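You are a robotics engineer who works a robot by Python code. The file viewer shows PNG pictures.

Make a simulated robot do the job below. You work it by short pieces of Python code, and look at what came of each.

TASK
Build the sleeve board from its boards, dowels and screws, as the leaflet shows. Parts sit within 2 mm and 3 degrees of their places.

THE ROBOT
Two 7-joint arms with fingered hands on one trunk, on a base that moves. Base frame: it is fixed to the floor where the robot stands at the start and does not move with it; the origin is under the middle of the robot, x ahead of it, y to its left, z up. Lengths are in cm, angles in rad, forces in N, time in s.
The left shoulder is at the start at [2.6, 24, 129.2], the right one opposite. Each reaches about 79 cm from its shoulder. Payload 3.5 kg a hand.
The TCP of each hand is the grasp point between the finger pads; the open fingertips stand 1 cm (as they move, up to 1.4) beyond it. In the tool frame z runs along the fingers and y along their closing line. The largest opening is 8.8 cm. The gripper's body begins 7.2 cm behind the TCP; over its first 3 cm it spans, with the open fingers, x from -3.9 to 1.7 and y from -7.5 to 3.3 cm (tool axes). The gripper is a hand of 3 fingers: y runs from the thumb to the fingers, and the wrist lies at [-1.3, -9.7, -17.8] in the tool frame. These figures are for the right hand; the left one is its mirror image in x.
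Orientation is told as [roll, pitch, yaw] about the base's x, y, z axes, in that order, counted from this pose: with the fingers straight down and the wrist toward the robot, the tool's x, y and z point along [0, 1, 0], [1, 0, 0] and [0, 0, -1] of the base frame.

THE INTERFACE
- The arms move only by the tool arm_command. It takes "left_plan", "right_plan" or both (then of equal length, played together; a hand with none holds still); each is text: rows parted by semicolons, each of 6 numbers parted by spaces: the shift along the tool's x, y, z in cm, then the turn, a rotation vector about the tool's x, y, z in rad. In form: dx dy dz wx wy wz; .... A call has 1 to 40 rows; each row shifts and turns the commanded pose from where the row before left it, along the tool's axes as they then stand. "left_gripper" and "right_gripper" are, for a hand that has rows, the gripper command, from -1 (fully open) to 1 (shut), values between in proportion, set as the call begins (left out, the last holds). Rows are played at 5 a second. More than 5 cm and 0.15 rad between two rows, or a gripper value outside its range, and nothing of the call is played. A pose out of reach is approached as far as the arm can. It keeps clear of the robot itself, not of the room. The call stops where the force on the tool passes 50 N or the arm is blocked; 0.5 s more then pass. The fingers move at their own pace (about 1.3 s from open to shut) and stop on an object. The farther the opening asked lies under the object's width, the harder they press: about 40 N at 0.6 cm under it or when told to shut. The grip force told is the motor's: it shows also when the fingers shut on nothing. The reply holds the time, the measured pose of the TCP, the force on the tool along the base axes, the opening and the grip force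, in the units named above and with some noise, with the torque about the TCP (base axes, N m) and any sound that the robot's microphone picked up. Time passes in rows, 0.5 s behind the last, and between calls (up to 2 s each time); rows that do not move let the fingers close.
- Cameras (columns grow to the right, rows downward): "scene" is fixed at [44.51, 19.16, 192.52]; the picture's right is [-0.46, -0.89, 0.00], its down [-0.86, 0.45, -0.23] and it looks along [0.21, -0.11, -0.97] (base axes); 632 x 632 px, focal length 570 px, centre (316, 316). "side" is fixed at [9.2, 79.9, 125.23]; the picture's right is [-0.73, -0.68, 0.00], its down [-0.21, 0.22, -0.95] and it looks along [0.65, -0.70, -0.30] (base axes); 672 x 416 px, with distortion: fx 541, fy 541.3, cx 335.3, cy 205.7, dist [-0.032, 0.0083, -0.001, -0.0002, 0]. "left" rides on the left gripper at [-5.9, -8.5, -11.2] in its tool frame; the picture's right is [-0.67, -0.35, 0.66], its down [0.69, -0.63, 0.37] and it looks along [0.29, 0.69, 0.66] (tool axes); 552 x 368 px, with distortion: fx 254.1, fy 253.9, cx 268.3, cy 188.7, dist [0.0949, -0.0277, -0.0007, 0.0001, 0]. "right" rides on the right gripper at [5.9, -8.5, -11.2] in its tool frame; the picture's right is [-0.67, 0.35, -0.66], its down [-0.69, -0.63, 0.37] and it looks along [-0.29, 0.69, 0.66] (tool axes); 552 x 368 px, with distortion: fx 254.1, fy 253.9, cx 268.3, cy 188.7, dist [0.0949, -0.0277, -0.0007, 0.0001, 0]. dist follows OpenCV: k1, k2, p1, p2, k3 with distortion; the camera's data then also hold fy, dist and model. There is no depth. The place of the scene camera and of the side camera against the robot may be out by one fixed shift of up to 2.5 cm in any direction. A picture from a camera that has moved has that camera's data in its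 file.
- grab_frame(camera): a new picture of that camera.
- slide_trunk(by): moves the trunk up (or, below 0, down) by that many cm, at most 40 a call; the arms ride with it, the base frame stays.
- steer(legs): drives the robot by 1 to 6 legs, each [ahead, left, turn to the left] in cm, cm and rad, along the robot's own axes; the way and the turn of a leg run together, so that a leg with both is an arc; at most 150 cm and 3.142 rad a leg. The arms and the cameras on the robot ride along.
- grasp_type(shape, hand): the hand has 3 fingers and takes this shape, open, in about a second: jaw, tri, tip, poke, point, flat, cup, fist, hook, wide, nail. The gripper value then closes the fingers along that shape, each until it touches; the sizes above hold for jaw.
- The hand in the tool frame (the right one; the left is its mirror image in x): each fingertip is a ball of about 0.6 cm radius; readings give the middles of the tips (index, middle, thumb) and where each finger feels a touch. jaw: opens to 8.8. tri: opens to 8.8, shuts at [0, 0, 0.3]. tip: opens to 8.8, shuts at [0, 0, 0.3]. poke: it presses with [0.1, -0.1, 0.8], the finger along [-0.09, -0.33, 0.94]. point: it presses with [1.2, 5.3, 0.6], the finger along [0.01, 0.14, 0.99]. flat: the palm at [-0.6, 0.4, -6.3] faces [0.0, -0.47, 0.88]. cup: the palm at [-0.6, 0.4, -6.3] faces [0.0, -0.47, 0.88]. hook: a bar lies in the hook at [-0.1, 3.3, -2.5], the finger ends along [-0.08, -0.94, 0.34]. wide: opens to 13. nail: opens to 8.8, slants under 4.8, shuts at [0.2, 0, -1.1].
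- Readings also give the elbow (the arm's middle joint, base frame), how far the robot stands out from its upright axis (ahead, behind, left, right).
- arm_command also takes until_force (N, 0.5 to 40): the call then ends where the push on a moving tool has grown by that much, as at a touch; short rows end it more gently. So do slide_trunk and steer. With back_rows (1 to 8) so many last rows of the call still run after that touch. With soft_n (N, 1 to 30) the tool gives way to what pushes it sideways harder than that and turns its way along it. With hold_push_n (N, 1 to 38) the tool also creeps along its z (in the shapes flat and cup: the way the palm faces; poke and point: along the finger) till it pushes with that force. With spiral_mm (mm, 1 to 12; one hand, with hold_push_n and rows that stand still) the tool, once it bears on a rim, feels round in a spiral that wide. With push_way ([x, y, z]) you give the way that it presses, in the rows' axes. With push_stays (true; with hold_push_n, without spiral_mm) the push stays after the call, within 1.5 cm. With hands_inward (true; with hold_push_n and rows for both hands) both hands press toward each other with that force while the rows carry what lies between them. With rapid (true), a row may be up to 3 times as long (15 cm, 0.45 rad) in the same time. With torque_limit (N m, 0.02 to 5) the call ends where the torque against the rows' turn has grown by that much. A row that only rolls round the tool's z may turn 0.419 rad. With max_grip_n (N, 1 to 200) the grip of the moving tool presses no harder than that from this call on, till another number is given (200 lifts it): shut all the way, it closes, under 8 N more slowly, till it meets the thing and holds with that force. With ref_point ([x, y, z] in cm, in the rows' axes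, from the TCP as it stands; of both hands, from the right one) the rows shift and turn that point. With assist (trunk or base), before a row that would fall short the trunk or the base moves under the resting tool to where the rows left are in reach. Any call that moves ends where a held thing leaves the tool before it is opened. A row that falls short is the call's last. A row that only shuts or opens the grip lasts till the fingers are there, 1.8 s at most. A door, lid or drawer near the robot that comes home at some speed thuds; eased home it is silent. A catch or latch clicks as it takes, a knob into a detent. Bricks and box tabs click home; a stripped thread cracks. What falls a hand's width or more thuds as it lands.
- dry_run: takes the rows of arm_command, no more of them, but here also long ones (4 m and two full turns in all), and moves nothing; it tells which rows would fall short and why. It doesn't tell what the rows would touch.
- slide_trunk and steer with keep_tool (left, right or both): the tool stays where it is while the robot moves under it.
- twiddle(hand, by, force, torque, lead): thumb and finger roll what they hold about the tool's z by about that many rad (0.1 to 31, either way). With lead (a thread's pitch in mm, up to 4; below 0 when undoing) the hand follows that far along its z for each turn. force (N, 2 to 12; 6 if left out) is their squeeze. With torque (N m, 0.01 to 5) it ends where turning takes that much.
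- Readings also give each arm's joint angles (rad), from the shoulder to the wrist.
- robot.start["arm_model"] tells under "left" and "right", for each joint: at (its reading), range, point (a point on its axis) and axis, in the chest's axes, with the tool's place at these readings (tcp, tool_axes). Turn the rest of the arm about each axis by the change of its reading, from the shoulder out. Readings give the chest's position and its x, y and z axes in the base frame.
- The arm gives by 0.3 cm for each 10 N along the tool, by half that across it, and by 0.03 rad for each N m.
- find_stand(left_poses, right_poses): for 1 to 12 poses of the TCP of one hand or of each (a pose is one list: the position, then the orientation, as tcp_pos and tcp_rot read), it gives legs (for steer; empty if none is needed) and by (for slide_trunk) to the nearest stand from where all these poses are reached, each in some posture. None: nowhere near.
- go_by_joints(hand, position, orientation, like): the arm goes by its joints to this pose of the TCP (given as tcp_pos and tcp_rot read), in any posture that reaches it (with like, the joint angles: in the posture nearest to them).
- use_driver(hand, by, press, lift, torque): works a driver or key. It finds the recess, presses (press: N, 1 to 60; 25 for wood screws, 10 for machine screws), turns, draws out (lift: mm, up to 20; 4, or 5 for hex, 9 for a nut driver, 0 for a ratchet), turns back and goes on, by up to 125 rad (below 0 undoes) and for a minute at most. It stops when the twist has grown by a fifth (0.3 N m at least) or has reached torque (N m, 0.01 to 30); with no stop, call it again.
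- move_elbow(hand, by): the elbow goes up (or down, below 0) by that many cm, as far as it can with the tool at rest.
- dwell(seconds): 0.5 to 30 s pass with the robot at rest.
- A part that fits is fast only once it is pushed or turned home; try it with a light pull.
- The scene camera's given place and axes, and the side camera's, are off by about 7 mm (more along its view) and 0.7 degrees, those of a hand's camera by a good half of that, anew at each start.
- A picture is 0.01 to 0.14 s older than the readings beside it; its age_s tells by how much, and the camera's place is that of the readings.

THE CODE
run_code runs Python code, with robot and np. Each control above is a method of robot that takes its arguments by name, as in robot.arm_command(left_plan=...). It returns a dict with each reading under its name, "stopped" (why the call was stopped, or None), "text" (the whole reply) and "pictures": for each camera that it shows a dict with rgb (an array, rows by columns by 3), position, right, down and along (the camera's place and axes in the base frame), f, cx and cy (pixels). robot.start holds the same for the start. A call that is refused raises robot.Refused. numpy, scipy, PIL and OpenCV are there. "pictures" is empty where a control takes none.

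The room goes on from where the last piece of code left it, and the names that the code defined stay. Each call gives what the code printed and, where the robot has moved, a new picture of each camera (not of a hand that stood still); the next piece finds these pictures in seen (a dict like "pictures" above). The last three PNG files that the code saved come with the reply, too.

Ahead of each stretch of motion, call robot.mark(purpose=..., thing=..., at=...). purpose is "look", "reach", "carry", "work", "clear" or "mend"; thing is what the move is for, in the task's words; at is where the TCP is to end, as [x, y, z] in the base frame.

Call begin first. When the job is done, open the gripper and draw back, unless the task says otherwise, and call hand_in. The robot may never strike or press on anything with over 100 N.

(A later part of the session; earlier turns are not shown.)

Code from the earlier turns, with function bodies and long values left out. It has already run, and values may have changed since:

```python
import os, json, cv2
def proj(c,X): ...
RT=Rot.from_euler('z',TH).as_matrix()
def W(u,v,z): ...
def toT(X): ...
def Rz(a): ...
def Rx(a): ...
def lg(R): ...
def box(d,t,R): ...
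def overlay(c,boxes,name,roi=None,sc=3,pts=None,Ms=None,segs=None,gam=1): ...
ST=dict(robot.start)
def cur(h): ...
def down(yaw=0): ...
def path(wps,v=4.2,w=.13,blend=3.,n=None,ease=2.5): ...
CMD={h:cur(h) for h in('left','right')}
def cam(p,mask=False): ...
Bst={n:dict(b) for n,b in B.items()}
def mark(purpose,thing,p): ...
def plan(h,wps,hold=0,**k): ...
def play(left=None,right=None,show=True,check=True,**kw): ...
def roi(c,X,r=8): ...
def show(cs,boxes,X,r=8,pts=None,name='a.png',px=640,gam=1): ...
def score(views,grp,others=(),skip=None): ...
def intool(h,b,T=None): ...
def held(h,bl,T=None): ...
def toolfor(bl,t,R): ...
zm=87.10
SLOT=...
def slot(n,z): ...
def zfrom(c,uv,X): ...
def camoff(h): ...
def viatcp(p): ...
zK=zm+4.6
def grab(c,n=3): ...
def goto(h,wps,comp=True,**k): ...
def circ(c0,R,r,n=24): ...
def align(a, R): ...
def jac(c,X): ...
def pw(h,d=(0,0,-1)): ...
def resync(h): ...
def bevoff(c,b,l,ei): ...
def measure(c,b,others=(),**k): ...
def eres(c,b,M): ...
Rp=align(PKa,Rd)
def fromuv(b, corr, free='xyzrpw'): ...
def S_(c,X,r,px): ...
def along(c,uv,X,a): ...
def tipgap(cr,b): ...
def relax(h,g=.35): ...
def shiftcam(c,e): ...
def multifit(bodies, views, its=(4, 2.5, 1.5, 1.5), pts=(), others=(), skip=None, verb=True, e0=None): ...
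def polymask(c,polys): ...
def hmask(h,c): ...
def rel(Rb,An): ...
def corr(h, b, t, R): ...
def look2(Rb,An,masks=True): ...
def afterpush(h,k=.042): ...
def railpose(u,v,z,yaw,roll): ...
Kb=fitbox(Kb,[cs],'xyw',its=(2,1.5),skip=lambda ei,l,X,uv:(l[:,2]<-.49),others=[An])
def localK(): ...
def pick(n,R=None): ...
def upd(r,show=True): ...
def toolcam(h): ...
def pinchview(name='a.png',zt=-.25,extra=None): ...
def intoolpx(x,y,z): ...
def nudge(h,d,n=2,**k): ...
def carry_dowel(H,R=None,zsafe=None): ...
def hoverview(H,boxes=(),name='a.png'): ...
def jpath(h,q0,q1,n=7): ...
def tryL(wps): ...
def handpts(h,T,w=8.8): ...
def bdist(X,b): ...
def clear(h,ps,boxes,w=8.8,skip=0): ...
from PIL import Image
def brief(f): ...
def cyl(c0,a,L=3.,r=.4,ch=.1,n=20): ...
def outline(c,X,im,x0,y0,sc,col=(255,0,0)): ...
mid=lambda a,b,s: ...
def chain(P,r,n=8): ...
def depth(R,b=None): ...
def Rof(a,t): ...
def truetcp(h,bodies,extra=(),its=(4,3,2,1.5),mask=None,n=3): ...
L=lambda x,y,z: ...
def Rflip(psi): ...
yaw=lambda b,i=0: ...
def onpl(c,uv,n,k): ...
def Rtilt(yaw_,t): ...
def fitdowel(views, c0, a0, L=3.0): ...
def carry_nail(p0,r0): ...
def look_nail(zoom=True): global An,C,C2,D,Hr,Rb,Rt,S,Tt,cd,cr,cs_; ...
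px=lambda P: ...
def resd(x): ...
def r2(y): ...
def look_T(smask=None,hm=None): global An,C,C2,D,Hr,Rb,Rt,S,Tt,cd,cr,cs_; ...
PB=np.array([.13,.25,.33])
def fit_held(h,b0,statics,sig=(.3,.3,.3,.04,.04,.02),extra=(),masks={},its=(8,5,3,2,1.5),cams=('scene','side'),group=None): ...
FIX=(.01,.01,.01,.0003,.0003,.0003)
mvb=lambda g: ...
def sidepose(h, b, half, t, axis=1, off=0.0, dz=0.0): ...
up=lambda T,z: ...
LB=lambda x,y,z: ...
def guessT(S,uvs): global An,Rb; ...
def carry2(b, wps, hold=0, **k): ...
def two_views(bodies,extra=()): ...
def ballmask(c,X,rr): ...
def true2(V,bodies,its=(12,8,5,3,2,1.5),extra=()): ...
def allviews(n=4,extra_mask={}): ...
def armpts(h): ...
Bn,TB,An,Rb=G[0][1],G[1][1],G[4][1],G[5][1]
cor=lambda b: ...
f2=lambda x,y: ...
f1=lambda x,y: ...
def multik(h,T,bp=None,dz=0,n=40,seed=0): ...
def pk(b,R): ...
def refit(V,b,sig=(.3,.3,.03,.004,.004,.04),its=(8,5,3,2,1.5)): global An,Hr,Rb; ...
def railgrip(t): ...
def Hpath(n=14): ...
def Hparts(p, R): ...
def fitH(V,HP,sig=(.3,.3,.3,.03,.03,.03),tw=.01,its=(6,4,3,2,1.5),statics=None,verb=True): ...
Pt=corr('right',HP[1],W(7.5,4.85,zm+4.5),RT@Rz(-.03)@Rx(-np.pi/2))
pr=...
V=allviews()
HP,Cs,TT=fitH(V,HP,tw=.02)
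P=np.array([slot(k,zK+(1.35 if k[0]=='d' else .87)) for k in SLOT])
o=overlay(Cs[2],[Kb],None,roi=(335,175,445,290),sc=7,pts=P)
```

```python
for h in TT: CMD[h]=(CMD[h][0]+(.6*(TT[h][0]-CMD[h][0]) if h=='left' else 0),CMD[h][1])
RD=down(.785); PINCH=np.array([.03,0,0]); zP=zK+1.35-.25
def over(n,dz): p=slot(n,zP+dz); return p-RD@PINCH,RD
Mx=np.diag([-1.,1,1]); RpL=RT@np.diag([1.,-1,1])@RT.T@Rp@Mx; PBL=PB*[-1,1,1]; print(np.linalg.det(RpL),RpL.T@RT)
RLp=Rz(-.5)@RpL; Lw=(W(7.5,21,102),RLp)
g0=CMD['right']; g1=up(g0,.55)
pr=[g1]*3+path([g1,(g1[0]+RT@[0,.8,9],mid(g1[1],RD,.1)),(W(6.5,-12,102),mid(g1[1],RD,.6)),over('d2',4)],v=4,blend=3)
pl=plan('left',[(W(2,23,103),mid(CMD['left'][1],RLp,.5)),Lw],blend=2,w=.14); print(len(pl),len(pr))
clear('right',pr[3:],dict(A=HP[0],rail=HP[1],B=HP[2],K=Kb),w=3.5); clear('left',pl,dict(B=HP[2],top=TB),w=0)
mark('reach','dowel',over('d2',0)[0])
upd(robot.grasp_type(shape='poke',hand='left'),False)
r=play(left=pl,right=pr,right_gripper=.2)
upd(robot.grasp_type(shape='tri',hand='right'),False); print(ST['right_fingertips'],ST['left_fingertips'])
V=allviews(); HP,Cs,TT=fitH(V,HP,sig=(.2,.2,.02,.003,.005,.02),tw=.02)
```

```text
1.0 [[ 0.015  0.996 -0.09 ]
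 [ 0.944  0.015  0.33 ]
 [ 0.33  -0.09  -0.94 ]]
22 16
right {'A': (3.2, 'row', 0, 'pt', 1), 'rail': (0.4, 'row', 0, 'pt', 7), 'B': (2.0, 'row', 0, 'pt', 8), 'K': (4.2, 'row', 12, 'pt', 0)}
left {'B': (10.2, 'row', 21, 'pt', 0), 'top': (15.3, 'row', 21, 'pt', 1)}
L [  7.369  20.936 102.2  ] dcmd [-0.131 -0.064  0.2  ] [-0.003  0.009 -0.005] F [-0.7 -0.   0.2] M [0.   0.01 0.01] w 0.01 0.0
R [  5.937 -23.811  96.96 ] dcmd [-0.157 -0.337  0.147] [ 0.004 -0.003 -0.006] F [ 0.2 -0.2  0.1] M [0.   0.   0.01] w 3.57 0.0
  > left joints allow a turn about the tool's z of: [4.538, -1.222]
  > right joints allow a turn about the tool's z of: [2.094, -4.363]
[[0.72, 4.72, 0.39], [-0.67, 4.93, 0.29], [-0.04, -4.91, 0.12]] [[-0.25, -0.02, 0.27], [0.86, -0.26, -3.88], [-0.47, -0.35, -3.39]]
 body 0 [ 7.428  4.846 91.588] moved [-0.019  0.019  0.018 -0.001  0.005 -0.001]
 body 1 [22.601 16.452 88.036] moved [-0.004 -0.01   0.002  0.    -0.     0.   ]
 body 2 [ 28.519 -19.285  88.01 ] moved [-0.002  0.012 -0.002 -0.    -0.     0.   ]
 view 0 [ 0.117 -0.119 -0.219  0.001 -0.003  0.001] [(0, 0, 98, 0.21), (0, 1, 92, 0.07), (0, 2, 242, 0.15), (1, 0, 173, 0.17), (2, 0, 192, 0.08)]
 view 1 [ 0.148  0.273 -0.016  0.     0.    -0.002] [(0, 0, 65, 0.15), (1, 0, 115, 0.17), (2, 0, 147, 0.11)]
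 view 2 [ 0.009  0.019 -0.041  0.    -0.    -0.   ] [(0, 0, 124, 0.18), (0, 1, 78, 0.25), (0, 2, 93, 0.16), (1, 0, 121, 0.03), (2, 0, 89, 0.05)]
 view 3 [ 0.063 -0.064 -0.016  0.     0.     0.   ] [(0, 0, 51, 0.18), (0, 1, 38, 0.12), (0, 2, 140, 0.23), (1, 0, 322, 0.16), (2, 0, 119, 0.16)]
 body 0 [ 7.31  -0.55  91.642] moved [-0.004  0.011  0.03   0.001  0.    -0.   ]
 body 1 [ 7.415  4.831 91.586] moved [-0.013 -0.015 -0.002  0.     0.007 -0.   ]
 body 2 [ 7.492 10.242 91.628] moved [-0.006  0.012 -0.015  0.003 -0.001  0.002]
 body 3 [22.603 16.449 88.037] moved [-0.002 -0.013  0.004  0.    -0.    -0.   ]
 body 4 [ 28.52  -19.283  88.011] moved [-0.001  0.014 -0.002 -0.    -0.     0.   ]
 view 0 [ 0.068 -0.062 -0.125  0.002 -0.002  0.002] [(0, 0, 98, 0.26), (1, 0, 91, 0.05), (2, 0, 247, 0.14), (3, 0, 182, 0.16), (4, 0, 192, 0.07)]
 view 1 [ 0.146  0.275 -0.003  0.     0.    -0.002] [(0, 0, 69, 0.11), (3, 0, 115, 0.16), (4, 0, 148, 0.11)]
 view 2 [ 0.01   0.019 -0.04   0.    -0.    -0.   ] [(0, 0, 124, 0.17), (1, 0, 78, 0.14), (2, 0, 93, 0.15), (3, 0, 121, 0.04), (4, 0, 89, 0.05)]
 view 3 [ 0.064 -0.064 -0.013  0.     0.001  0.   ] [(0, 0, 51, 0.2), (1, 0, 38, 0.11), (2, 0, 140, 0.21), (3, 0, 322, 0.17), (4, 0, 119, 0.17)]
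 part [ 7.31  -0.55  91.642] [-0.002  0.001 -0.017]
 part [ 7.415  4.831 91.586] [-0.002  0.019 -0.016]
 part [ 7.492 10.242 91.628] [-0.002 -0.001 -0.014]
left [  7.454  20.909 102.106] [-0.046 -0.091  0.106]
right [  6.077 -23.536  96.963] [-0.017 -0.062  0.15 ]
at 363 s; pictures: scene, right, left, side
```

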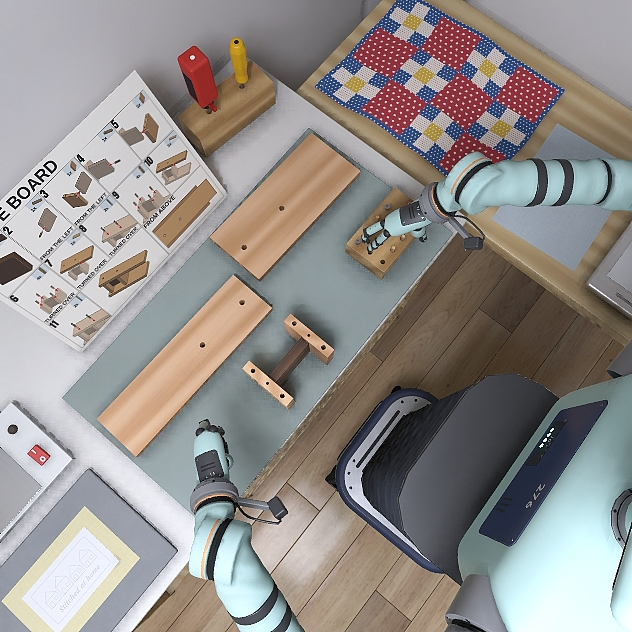

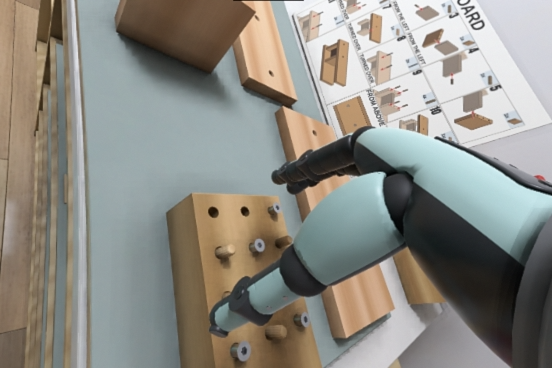

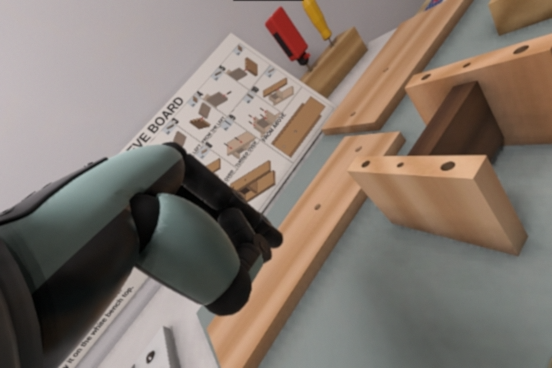

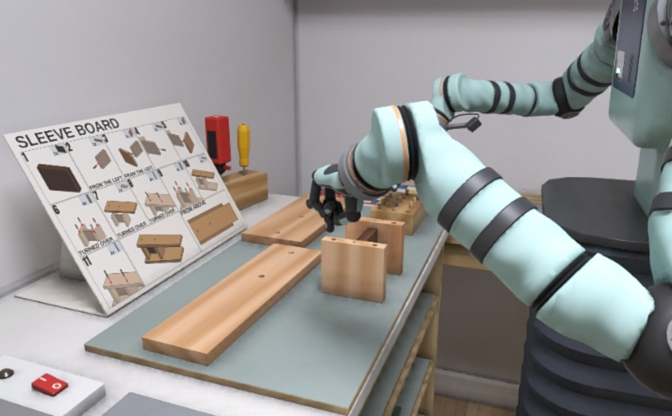

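```python
def kfit():
    global Kb
    V=allviews(3); 
    G,Cs,TT=true2(V,[(Kb,[Kb],(.15,.15,.01,.001,.001,.015)),(TB,[TB],FIX),(Bst['F'],[Bst['F']],FIX)],its=(4,3,2,1.5)); Kb=G[0][1]
    print('K',toT(Kb['t']),yaw(Kb),'R',toT(TT['right'][0]),(TT['right'][0]-CMD['right'][0])@RT); return Cs,TT
def dview(c,n,name='a.png',r=2.2,px=600,extra=None):
    X=slot(n,zK+.7); q=roi(c,X,r); x0,y0=int(q[0]),int(q[1]); sc=px/(q[2]-q[0]); o=overlay(c,[],None,roi=q,sc=sc,gam=.8)
    for k in SLOT:
        if k[0]=='d' and k not in USED: outline(c,np.r_[circ(slot(k,zK),RT,.4),circ(slot(k,zK+1.2),RT,.4),circ(slot(k,zK+1.35),RT,.3)],o,x0,y0,sc)
        elif k in USED: outline(c,circ(slot(k,zK),RT,.45),o,x0,y0,sc)
        else: outline(c,circ(slot(k,zK+.87),RT,.45),o,x0,y0,sc)
    if name: Image.fromarray(o).save(name)
    return o
USED={'d0','d1'}
Cs,TT=kfit(); o=dview(Cs[1],'d2',r=5,px=1000)
```

```text
body 0 [  9.041 -26.699  89.417] moved [-0.012 -0.226  0.004 -0.     0.     0.001]
 body 1 [22.602 16.451 88.037] moved [-0.003 -0.011  0.004  0.    -0.     0.   ]
 body 2 [ 28.518 -19.283  88.01 ] moved [-0.003  0.014 -0.003 -0.    -0.     0.   ]
 view 0 [ 0.208  0.049 -0.163 -0.001 -0.    -0.001] [(0, 0, 18, 0.17), (1, 0, 179, 0.15), (2, 0, 197, 0.08)]
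 view 1 [ 0.119  0.256 -0.083  0.001 -0.002 -0.002] [(0, 0, 190, 0.13), (1, 0, 114, 0.22), (2, 0, 148, 0.1)]
 view 2 [ 0.013 -0.003 -0.047  0.     0.     0.   ] [(0, 0, 92, 0.1), (1, 0, 120, 0.04), (2, 0, 89, 0.06)]
 view 3 [ 0.049 -0.047 -0.01   0.     0.    -0.   ] [(0, 0, 33, 0.22), (1, 0, 324, 0.17), (2, 0, 118, 0.16)]
K [  9.041 -26.699  89.417] -0.0062445403257661855 R [  6.072 -23.547  96.906] [-0.022 -0.073  0.093]
at 366 s; pictures: a.png
```

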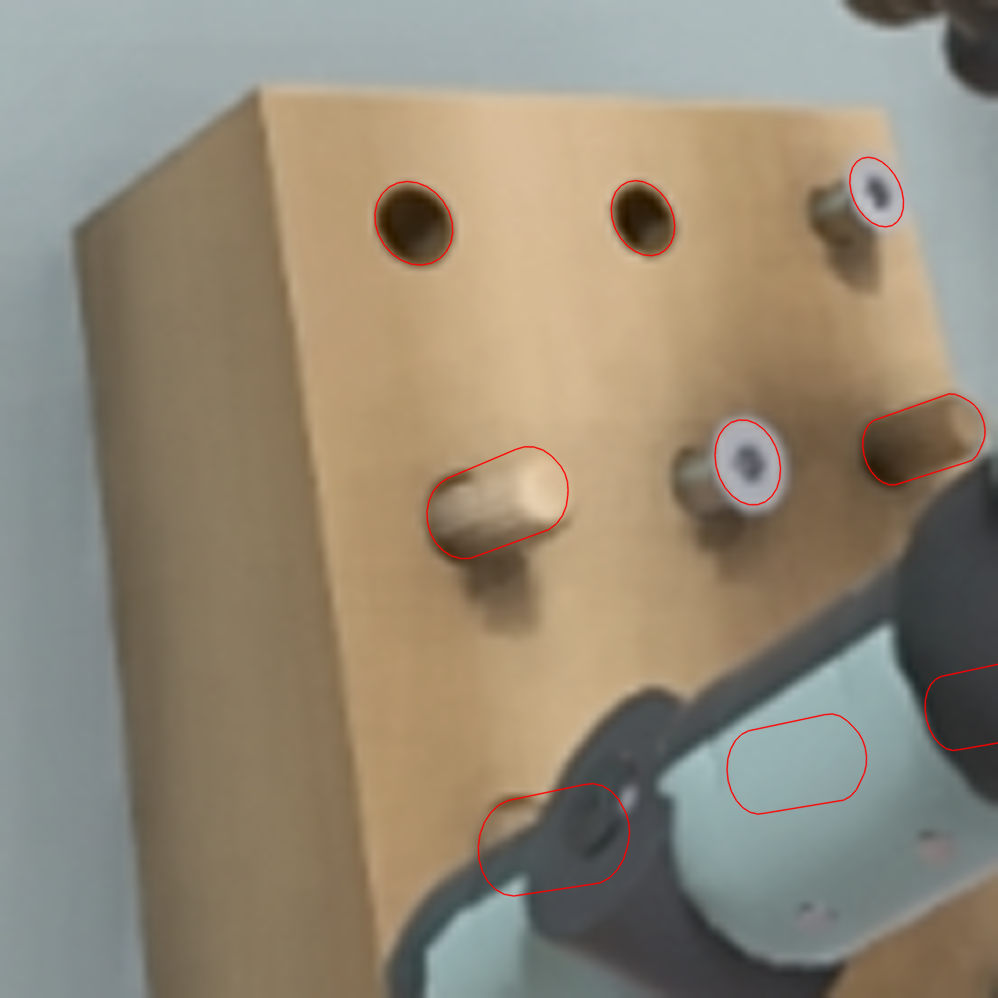

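```python
CMD['right']=(CMD['right'][0]+.9*(TT['right'][0]-CMD['right'][0]),CMD['right'][1])
PINCH=np.array([.0,.1,0]); zP=zK+1.35-.2
Pd=over('d2',0); Pd=(Pd[0]+RT@[0,-.03,0],Pd[1]); p0=CMD['right']
pr=[(Pd[0]+(p0[0]-Pd[0])*s,RD) for s in(.93,.8,.62,.42,.22,.07,0)]
r=play(right=pr,right_gripper=1-2*1.7/8.8,check=False); print(ST['right_fingertips'])
Cs,TT=kfit(); print('dowel in tool',(slot('d2',zK+1.35)-TT['right'][0])@TT['right'][1])
o=dview(Cs[1],'d2',r=2.5,px=800)
```

```text
L [  7.382  20.941 102.17 ] dcmd [-0.118 -0.059  0.17 ] [-0.003  0.009 -0.005] F [-1.1  0.4  0. ] M [ 0.01 -0.02  0.  ] w 0.01 0.1
R [  5.865 -23.726  92.84 ] dcmd [-0.124  0.055 -0.023] [ 0.006 -0.001 -0.004] F [-0.6 -0.5 -0.3] M [0.   0.   0.01] w 1.82 0.1
  > right joints allow a turn about the tool's z of: [2.094, -4.363]
[[0.67, 1.28, 0.29], [-0.7, 1.43, 0.16], [0.02, -1.13, 0.09]]
 body 0 [  9.034 -26.693  89.419] moved [-0.007  0.006  0.002 -0.001  0.     0.001]
 body 1 [22.603 16.452 88.034] moved [-0.002 -0.01   0.001  0.    -0.     0.   ]
 body 2 [ 28.517 -19.284  88.015] moved [-0.003  0.013  0.002 -0.    -0.     0.   ]
 view 0 [ 0.332 -0.06  -0.331 -0.002 -0.001 -0.002] [(0, 0, 18, 0.45), (1, 0, 185, 0.12), (2, 0, 197, 0.06)]
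 view 1 [ 0.135  0.06  -0.107  0.001 -0.002 -0.002] [(0, 0, 151, 0.1), (1, 0, 111, 0.18), (2, 0, 150, 0.13)]
 view 2 [ 0.008 -0.001 -0.04   0.    -0.    -0.   ] [(0, 0, 93, 0.11), (1, 0, 120, 0.05), (2, 0, 90, 0.06)]
 view 3 [ 0.046 -0.043 -0.011  0.     0.    -0.   ] [(0, 0, 33, 0.2), (1, 0, 324, 0.17), (2, 0, 118, 0.14)]
K [  9.034 -26.693  89.419] -0.005641151980248048 R [  6.022 -23.676  92.754] [ 0.034  0.105 -0.11 ]
dowel in tool [-0.019  0.023 -0.31 ]
at 370 s; pictures: scene, right, side, a.png
```

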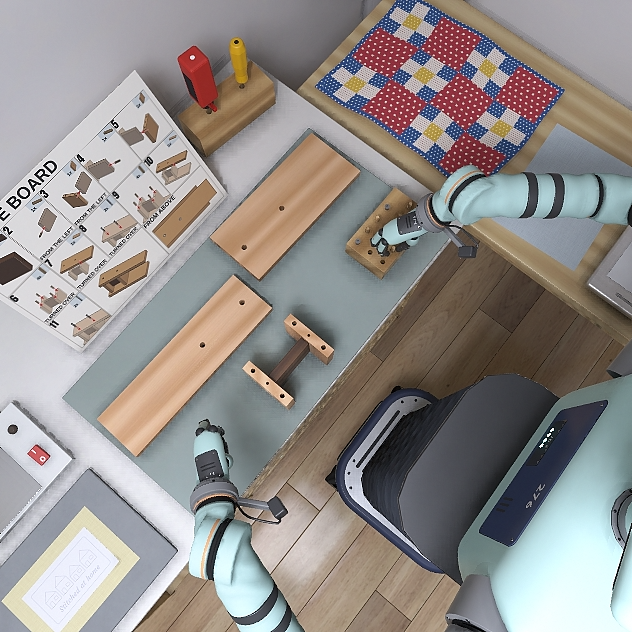

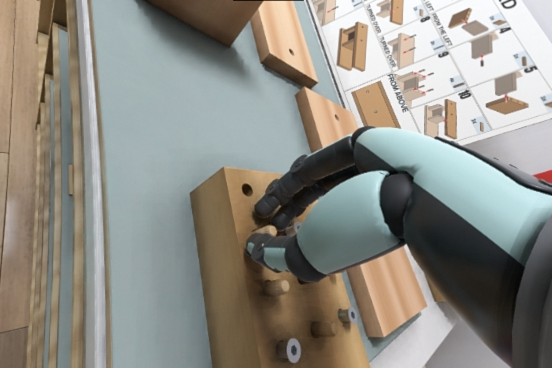

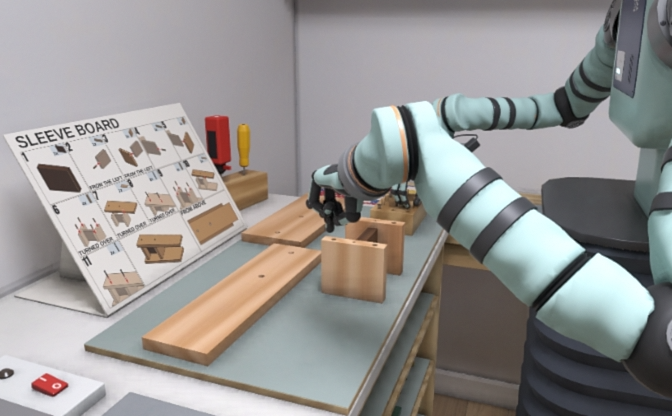

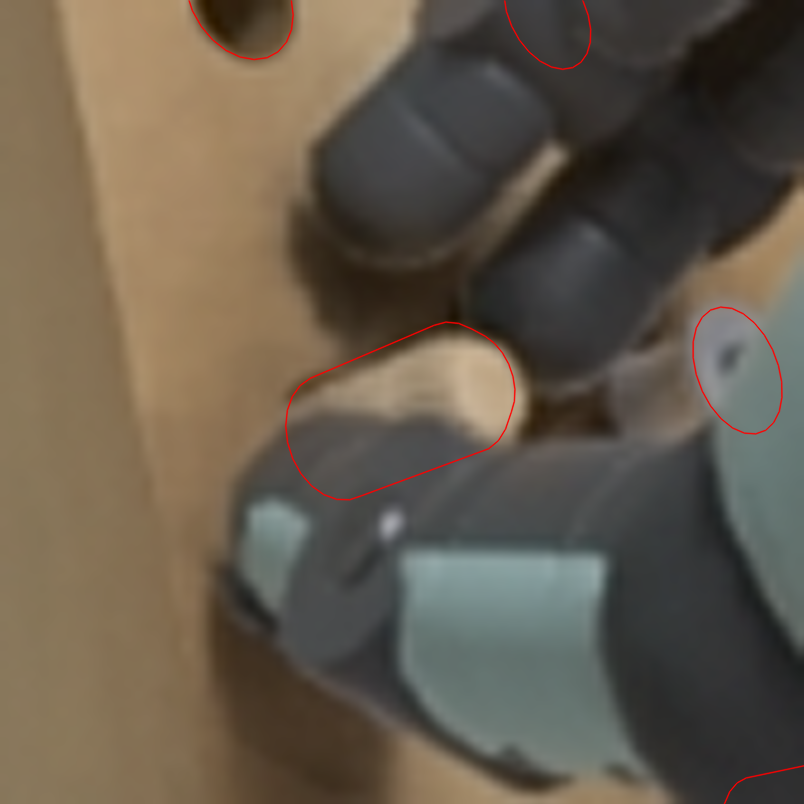

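```python
CMD['right']=(CMD['right'][0]+.7*(TT['right'][0]-CMD['right'][0]),CMD['right'][1]); p0=CMD['right']
mark('carry','dowel',p0[0]+[0,0,1])
r=play(right=[p0]*6+[up(p0,.4),up(p0,1.)],right_gripper=1,max_grip_n=5,check=False); print(ST['right_fingertips'],ST['clock'])
def pview(name='a.png',top=(0,.05,-.3),ax=(0,0,1),cams=('side','left'),px=560,X0=None):
    T=cur('right'); c=cam(grab('right',2)); a=T[1]@np.array(ax,float); a/=np.linalg.norm(a); t=T[0]+T[1]@np.array(top,float); X=cyl(t+a*1.5,a)
    q=roi(c,t+a*1.5,2.6); sc=px/(q[2]-q[0]); ims=[outline(c,X,overlay(c,[],None,roi=q,sc=sc,gam=.8),int(q[0]),int(q[1]),sc)]; cs=[c]
    for cn in cams:
        c=cam(grab(cn,2)); cs.append(c); q=roi(c,t+a*1.5,2.6); sc=px/(q[2]-q[0])
        if q[0]<0 or q[1]<0 or q[2]>c['rgb'].shape[1] or q[3]>c['rgb'].shape[0]: continue
        ims.append(outline(c,X,overlay(c,[],None,roi=q,sc=sc,gam=.8),int(q[0]),int(q[1]),sc))
    out=[]
    for o in ims: z=np.zeros((px,px+6,3),np.uint8); o=o[:px,:px]; z[:o.shape[0],:o.shape[1]]=o; out.append(z)
    Image.fromarray(np.concatenate(out,1)).save(name); return cs
cs=pview(cams=('scene',))
```

```text
L [  7.326  21.041 102.12 ] dcmd [-0.174  0.041  0.12 ] [-0.004  0.007 -0.003] F [-0.4 -0.3 -0.4] M [ 0.01 -0.01  0.03] w 0.01 0.1
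R [  5.797 -23.86   93.86 ] dcmd [-0.216 -0.153  0.073] [ 0.004 -0.003 -0.004] F [-0.1  0.1  0.3] M [ 0.01 -0.05  0.  ] w 0.0 5.4
  > right_touch: [[0.25, 0.21, 0.39], [-0.44, 0.42, 0.27], [-0.14, -0.18, 0.23]]
  > right joints allow a turn about the tool's z of: [2.094, -4.363]
[[0.65, 0.26, 0.35], [-0.8, 0.64, 0.3], [0.0, -0.59, 0.25]] 372.6
at 373 s; pictures: scene, right, side, a.png
```

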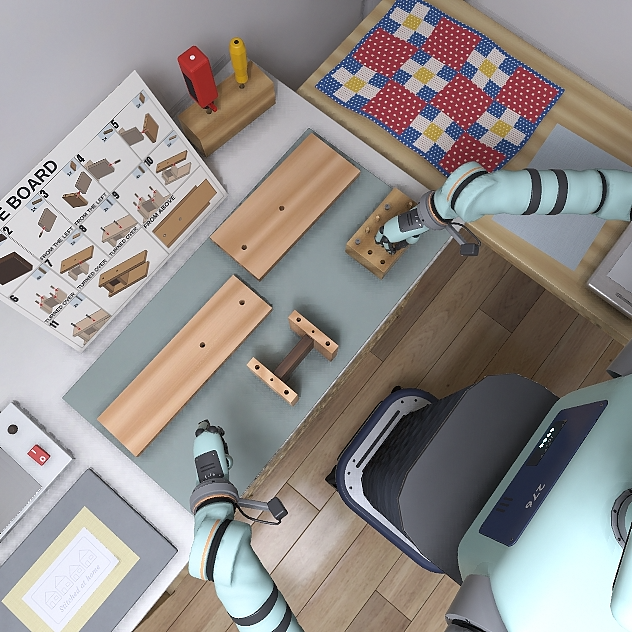

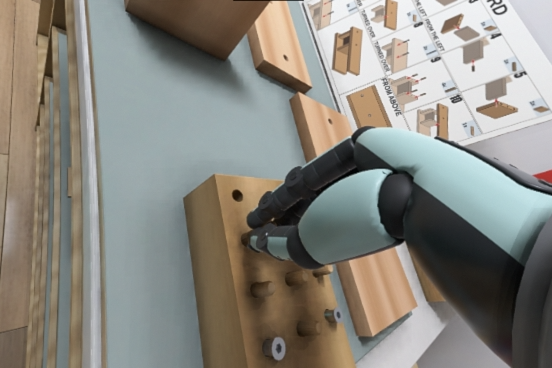

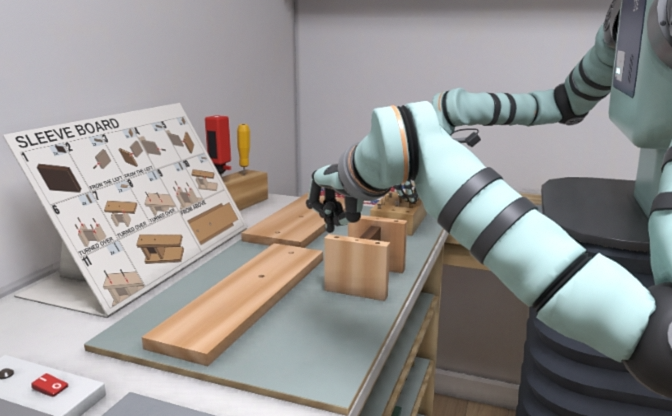

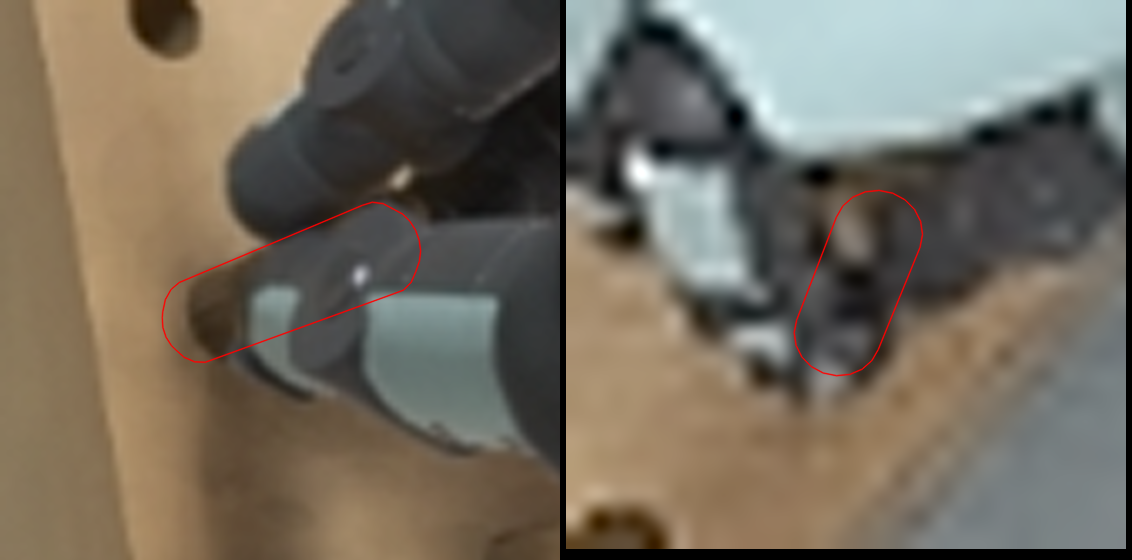

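```python
V=allviews(1); old=HP[1]['t'].copy()
HPn=[fromuv(HP[1],[(V['side'],[-5,-4.5,6.3],(387,250)),(V['side'],[5,-4.5,6.3],(324,240)),(V['side'],[-5,4.5,6.3],(386,299)),(V['side'],[5,4.5,6.3],(325,290)),(V['scene'],[-5,-4.5,-6.3],(338,346)),(V['scene'],[5,-4.5,6.3],(247,362)),(V['scene'],[5,-4.5,-6.3],(296,310))],'xyw')][0]
def moveH(HP,b): M=b['R']@HP[1]['R'].T; return [box(g['d'],b['t']+M@(g['t']-HP[1]['t']),M@g['R']) for g in HP]
HP=moveH(HP,HPn)
HP,Cs,TT=fitH(V,HP,sig=(.3,.3,.02,.003,.005,.03),tw=.02,its=(8,5,3,2,1.5)); print((HP[1]['t']-old)@RT)
show([Cs[0],Cs[2],Cs[3]],HP,HP[1]['t'],r=10,px=520)
```

```text
pts rms 1.31
 body 0 [ 7.244  3.853 91.587] moved [ 0.082  0.124  0.001 -0.001 -0.002  0.014]
 body 1 [22.601 16.455 88.037] moved [-0.004 -0.006  0.004  0.    -0.    -0.   ]
 body 2 [ 28.518 -19.287  88.013] moved [-0.003  0.01   0.001 -0.    -0.     0.   ]
 view 0 [ 0.126 -0.204 -0.124  0.003 -0.002  0.   ] [(0, 0, 91, 0.18), (0, 1, 81, 0.54), (0, 2, 239, 0.11), (1, 0, 173, 0.2), (2, 0, 191, 0.07)]
 view 1 [ 0.149  0.182  0.091  0.001  0.001 -0.002] [(0, 0, 50, 0.25), (1, 0, 113, 0.11), (2, 0, 157, 0.12)]
 view 2 [ 0.018  0.007 -0.056  0.    -0.    -0.   ] [(0, 0, 120, 0.26), (0, 1, 78, 0.31), (0, 2, 93, 0.21), (1, 0, 120, 0.04), (2, 0, 89, 0.04)]
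 view 3 [ 0.065 -0.064 -0.02   0.     0.001  0.   ] [(0, 0, 53, 0.18), (0, 1, 39, 0.28), (0, 2, 121, 0.25), (1, 0, 327, 0.16), (2, 0, 117, 0.16)]
 body 0 [ 7.137 -1.538 91.671] moved [ 0.014 -0.011  0.024  0.001  0.002  0.001]
 body 1 [ 7.252  3.837 91.59 ] moved [ 0.008 -0.016  0.003  0.    -0.023  0.001]
 body 2 [ 7.322  9.313 91.628] moved [-0.015  0.048  0.004  0.002  0.002  0.002]
 body 3 [22.602 16.45  88.034] moved [-0.003 -0.012  0.001  0.    -0.    -0.   ]
 body 4 [ 28.517 -19.285  88.012] moved [-0.004  0.012 -0.001 -0.    -0.     0.   ]
 view 0 [ 0.093 -0.072 -0.006  0.003  0.    -0.001] [(0, 0, 92, 0.2), (1, 0, 90, 0.07), (2, 0, 242, 0.13), (3, 0, 181, 0.18), (4, 0, 193, 0.08)]
 view 1 [ 0.16   0.132  0.042  0.002 -0.    -0.001] [(0, 0, 56, 0.28), (3, 0, 113, 0.14), (4, 0, 157, 0.12)]
 view 2 [ 0.009  0.017 -0.048  0.    -0.    -0.   ] [(0, 0, 120, 0.22), (1, 0, 83, 0.18), (2, 0, 92, 0.13), (3, 0, 120, 0.03), (4, 0, 89, 0.05)]
 view 3 [ 0.062 -0.06  -0.014 -0.     0.001  0.   ] [(0, 0, 53, 0.19), (1, 0, 38, 0.1), (2, 0, 122, 0.23), (3, 0, 327, 0.16), (4, 0, 118, 0.16)]
 part [ 7.137 -1.538 91.671] [-0.002  0.002 -0.019]
 part [ 7.252  3.837 91.59 ] [-0.003 -0.006 -0.018]
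 part [ 7.322  9.313 91.628] [-0.001 -0.001 -0.014]
left [  7.417  20.983 102.11 ] [-0.083 -0.017  0.11 ]
right [  5.963 -23.723  93.909] [-0.05  -0.016  0.122]
[-0.163 -0.994  0.004]
at 373 s; pictures: a.png
```

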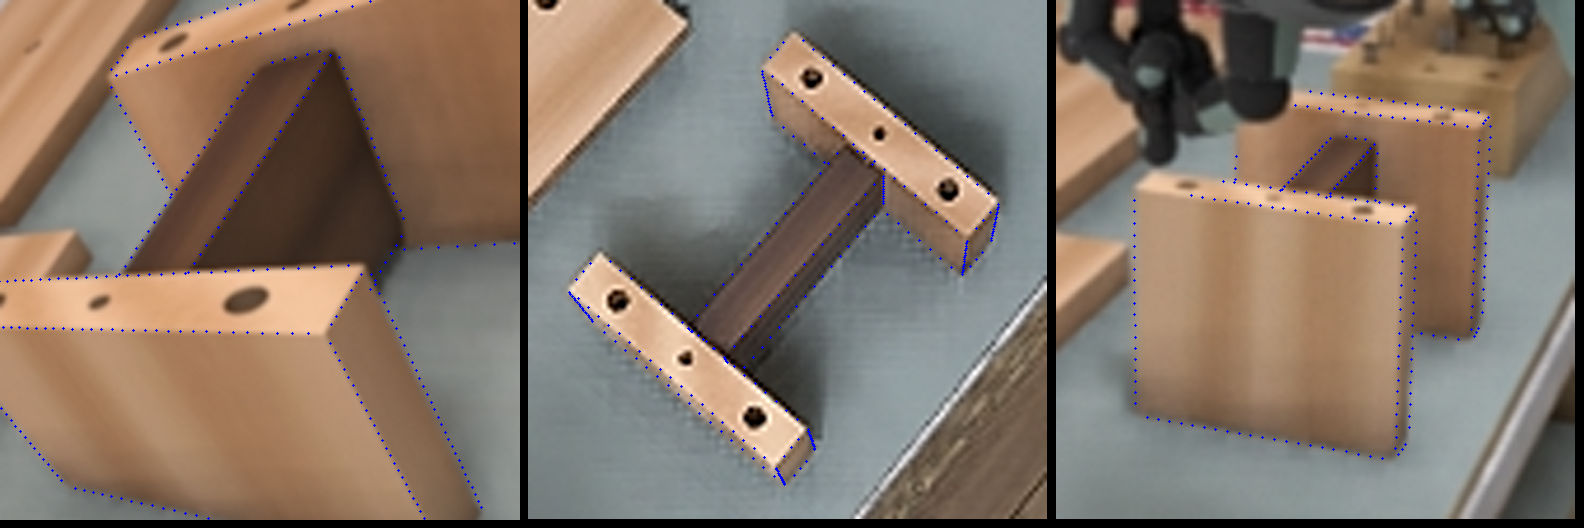

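```python
def Hhole(k,z=None):
    b=HP[0] if k[0]=='A' else HP[2]; s={'n':-3.3,'f':3.3,'c':0}[k[1]]; up_=b['R'][:,1]*np.sign(b['R'][2,1])
    p=b['t']+b['R'][:,0]*s*np.sign((b['R'][:,0]@RT)[0])+up_*4.5
    if z is not None: p[2]=z
    return p
zH=zm+9; DT=np.array([-.1,.15,2.7]); p0=CMD['right']
Pv=(Hhole('Bn',zH+.7)-RD@DT,RD)
pr=plan('right',[up(p0,3),(W(5.5,-14,101),RD),(Pv[0]+RT@[0,-3,1.5],RD),Pv],v=4.2,blend=2,ease=2); print(len(pr))
mark('carry','dowel',Pv[0])
r=play(right=pr,check=False); print(ST['right_fingertips'],ST['clock'])
V=allviews(2); old=HP[1]['t'].copy(); HP,Cs,TT=fitH(V,HP,sig=(.3,.3,.02,.003,.005,.03),tw=.02,its=(10,8,5,3,2,1.5)); print((HP[1]['t']-old)@RT)
def dowview(Cs,top,a,pts=None,name='a.png',px=620,which=(1,0,3),r=2.6):
    X=cyl(top+a*1.5,a); out=[]
    for i in which:
        c=Cs[i]; q=roi(c,top+a*2.2,r); q=(max(q[0],0),max(q[1],0),max(q[0],0)+q[2]-q[0],max(q[1],0)+q[3]-q[1]); sc=px/(q[2]-q[0]); x0,y0=int(q[0]),int(q[1])
        o=outline(c,X,overlay(c,[],None,roi=q,sc=sc,gam=.8),x0,y0,sc)
        for P in (pts or []): outline(c,P,o,x0,y0,sc,(0,0,255))
        z=np.zeros((px,px+6,3),np.uint8); o=o[:px,:px]; z[:o.shape[0],:o.shape[1]]=o; out.append(z); PANEL[len(out)-1]=(c,x0,y0,sc,(len(out)-1)*(px+6))
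    Image.fromarray(np.concatenate(out,1)).save(name)
PANEL={}
T=TT['right']; dowview(Cs,T[0]+T[1]@[-.1,.15,-.3],T[1][:,2],[circ(Hhole('Bn'),RT,.42)])
```

```text
11
L [  7.404  21.095 102.11 ] dcmd [-0.096  0.095  0.11 ] [-0.004  0.007 -0.003] F [ 0.4 -0.4  0. ] M [ 0.   -0.02  0.  ] w 0.01 0.1
R [ 3.838  9.104 99.74 ] dcmd [-0.003 -0.223  0.227] [-0.001  0.002 -0.004] F [ 0.8 -0.4  0.1] M [ 0.   -0.02 -0.03] w 0.0 4.6
  > right_touch: [[0.34, 0.31, 0.23], [-0.45, 0.53, 0.38], [0.02, -0.12, 0.3]]
  > right joints allow a turn about the tool's z of: [0.873, -2.618]
[[0.65, 0.26, 0.35], [-0.8, 0.64, 0.3], [0.0, -0.48, 0.21]] 376.0
 body 0 [ 7.255  3.835 91.589] moved [ 0.003 -0.002 -0.001  0.001 -0.001  0.   ]
 body 1 [22.599 16.453 88.042] moved [-0.006 -0.009  0.009 -0.    -0.    -0.   ]
 body 2 [ 28.522 -19.285  88.008] moved [ 0.001  0.011 -0.005 -0.    -0.     0.   ]
 view 0 [ 0.009 -0.037 -0.04   0.002 -0.001 -0.   ] [(0, 0, 57, 0.13), (0, 1, 34, 0.07), (0, 2, 237, 0.13), (1, 0, 163, 0.2), (2, 0, 107, 0.09)]
 view 1 [ 0.101  0.064 -0.056  0.002 -0.001 -0.002] [(0, 0, 18, 0.04), (0, 1, 67, 0.32), (0, 2, 181, 0.23), (1, 0, 181, 0.13), (2, 0, 77, 0.09)]
 view 2 [ 0.011  0.015 -0.038  0.    -0.    -0.   ] [(0, 0, 50, 0.14), (0, 1, 14, 0.05), (0, 2, 66, 0.12), (1, 0, 120, 0.03), (2, 0, 89, 0.05)]
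 view 3 [ 0.058 -0.055 -0.011  0.     0.     0.   ] [(0, 0, 26, 0.21), (0, 1, 28, 0.17), (0, 2, 125, 0.24), (1, 0, 327, 0.15), (2, 0, 117, 0.16)]
 body 0 [ 7.143 -1.544 91.66 ] moved [ 0.002 -0.004 -0.004  0.     0.    -0.   ]
 body 1 [ 7.269  3.809 91.585] moved [ 0.014 -0.026 -0.004 -0.001 -0.004  0.   ]
 body 2 [ 7.318  9.332 91.634] moved [-0.005  0.021  0.001 -0.     0.001  0.001]
 body 3 [22.598 16.454 88.042] moved [-0.007 -0.008  0.009 -0.    -0.    -0.   ]
 body 4 [ 28.522 -19.286  88.008] moved [ 0.001  0.011 -0.005 -0.    -0.     0.   ]
 view 0 [ 0.009  0.001 -0.028  0.002 -0.    -0.001] [(0, 0, 57, 0.14), (1, 0, 36, 0.06), (2, 0, 237, 0.11), (3, 0, 168, 0.17), (4, 0, 106, 0.09)]
 view 1 [ 0.097  0.078 -0.031  0.002 -0.001 -0.002] [(0, 0, 19, 0.05), (1, 0, 67, 0.12), (2, 0, 185, 0.21), (3, 0, 181, 0.13), (4, 0, 76, 0.07)]
 view 2 [ 0.011  0.021 -0.033  0.    -0.    -0.   ] [(0, 0, 50, 0.13), (1, 0, 14, 0.06), (2, 0, 64, 0.15), (3, 0, 121, 0.04), (4, 0, 89, 0.05)]
 view 3 [ 0.059 -0.056 -0.013  0.     0.     0.   ] [(0, 0, 26, 0.2), (1, 0, 28, 0.19), (2, 0, 121, 0.23), (3, 0, 327, 0.16), (4, 0, 117, 0.16)]
 part [ 7.143 -1.544 91.66 ] [-0.     0.001 -0.019]
 part [ 7.269  3.809 91.585] [-0.002 -0.011 -0.018]
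 part [ 7.318  9.332 91.634] [ 0.    -0.002 -0.013]
left [  7.414  21.105 102.083] [-0.086  0.105  0.083]
right [ 3.947  9.18  99.72 ] [ 0.106 -0.147  0.206]
[ 0.017 -0.028 -0.005]
at 376 s; pictures: scene, right, side, a.png
```

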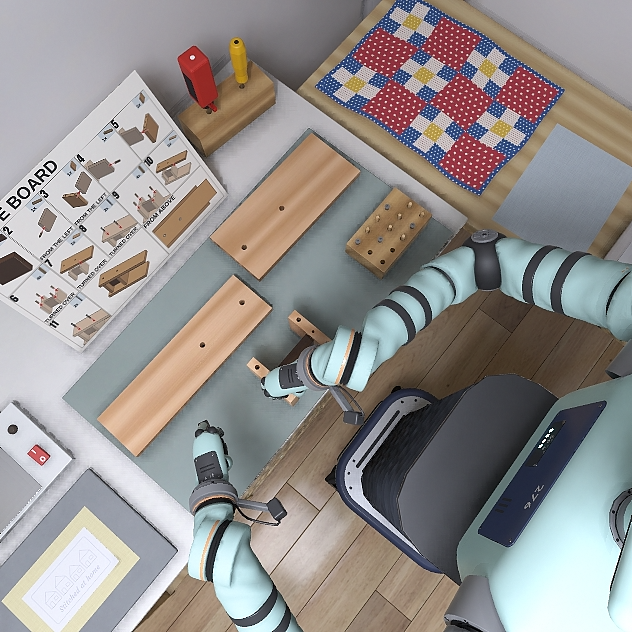

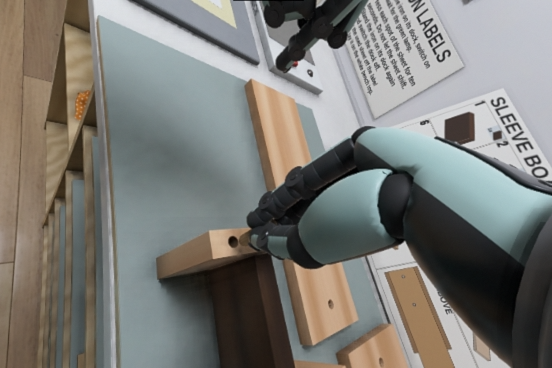

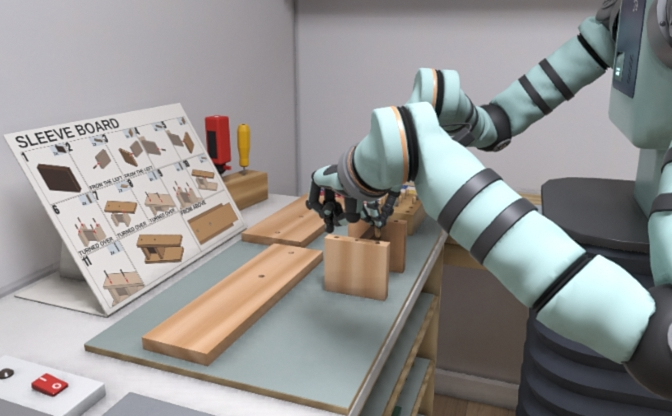

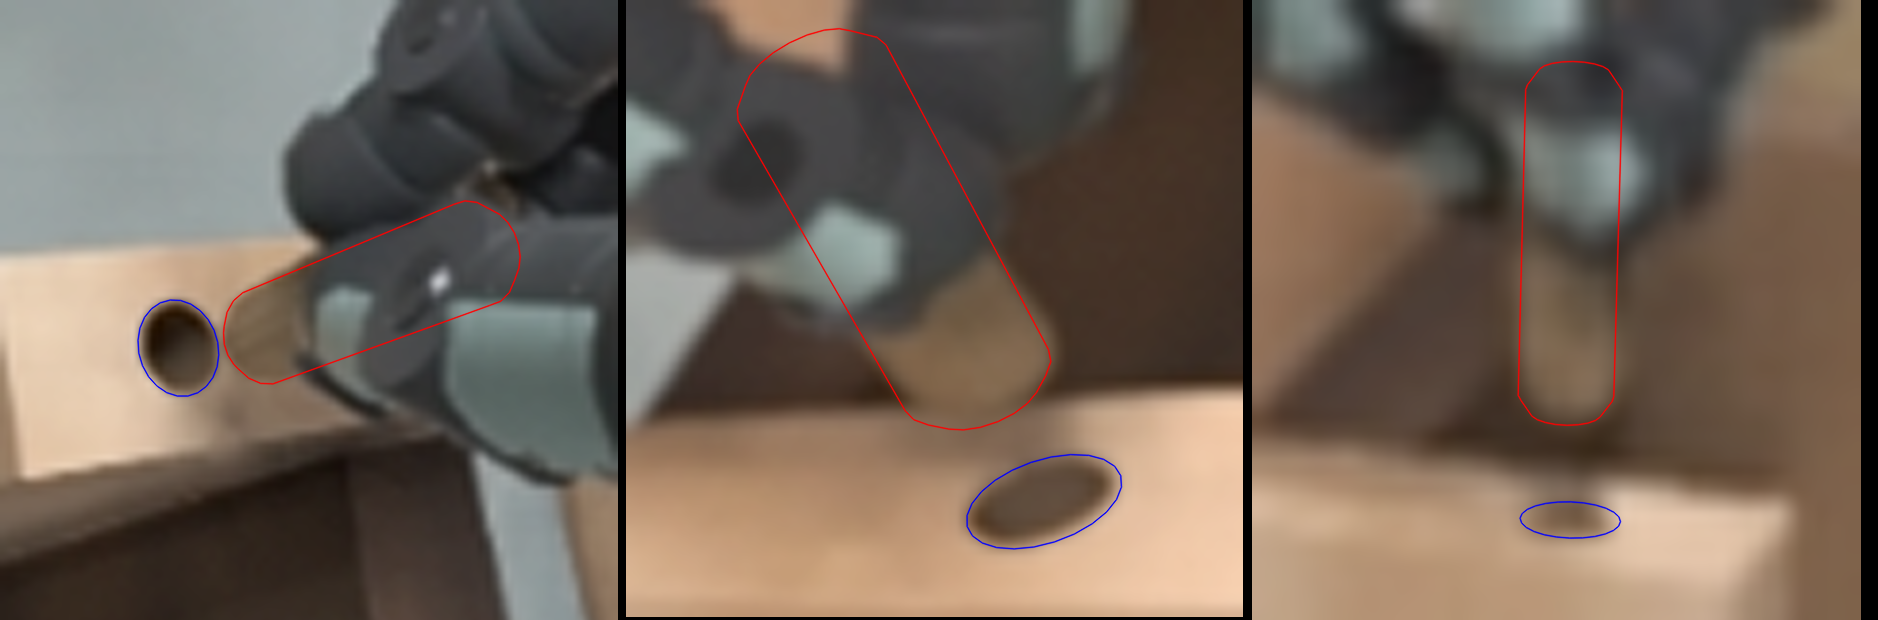

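```python
def insert(k,T,DT=DT,depth=.55):
    p0=CMD['right']; e=Hhole(k,zH)-(T[0]+T[1]@DT); print('correction',e@RT); P=(p0[0]+e,p0[1]); z0=-e[2]
    pr=[up(P,z0*.6),up(P,.15),up(P,-.15),up(P,-depth*.7),up(P,-depth)]
    mark('carry','dowel',pr[-1][0]); r=play(right=pr,check=False); return r
r=insert('Bn',TT['right'])
V=allviews(2); old=HP[1]['t'].copy()
import io,contextlib
def quiet(f,*a,**k):
    with contextlib.redirect_stdout(io.StringIO()): return f(*a,**k)
def lookH(n=2,its=(10,8,5,3,2,1.5)):
    global HP,Cs,TT,V
    V=allviews(n); old=HP[1]['t'].copy(); HP,Cs,TT=quiet(fitH,V,HP,sig=(.4,.4,.02,.003,.005,.04),tw=.01,its=its)
    print('H moved',(HP[1]['t']-old)@RT,'A',toT(HP[0]['t']),'B',toT(HP[2]['t']),'yaw %.3f'%yaw(HP[0]),'spacing %.2f'%np.linalg.norm(HP[2]['t']-HP[0]['t']),'twists',[round(float(lg(RT.T@b['R']@Rx(np.pi/2))[1]),3) for b in HP])
    for h in TT: print(' ',h,toT(TT[h][0]),(TT[h][0]-CMD[h][0])@RT)
lookH(); T=TT['right']; dowview(Cs,T[0]+T[1]@[-.1,.15,-.3],T[1][:,2],[circ(Hhole('Bn'),RT,.42)])
```

```text
correction [-0.109  0.156 -0.906]
L [  7.366  21.057 102.14 ] dcmd [-0.134  0.057  0.14 ] [-0.004  0.007 -0.003] F [ 0.1 -0.3 -0.4] M [-0.01  0.    0.01] w 0.01 0.0
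R [ 3.703  9.324 98.42 ] dcmd [-0.029 -0.159  0.363] [ 0.     0.    -0.004] F [-0.2 -0.9  2.3] M [ 0.01 -0.02  0.  ] w 0.0 5.5
  > right_touch: [[0.23, 0.29, 0.31], [-0.36, 0.42, 0.41], [-0.06, -0.09, 0.25]]
  > right joints allow a turn about the tool's z of: [0.873, -2.443]
H moved [-0.17   0.156 -0.008] A [ 6.849 -1.378 91.665] B [ 7.287  9.495 91.616] yaw -0.044 spacing 10.88 twists [-0.002, -0.013, 0.0]
  left [  7.393  21.094 102.094] [-0.107  0.094  0.094]
  right [ 3.802  9.391 98.345] [ 0.069 -0.092  0.288]
at 378 s; pictures: scene, right, side, a.png
```

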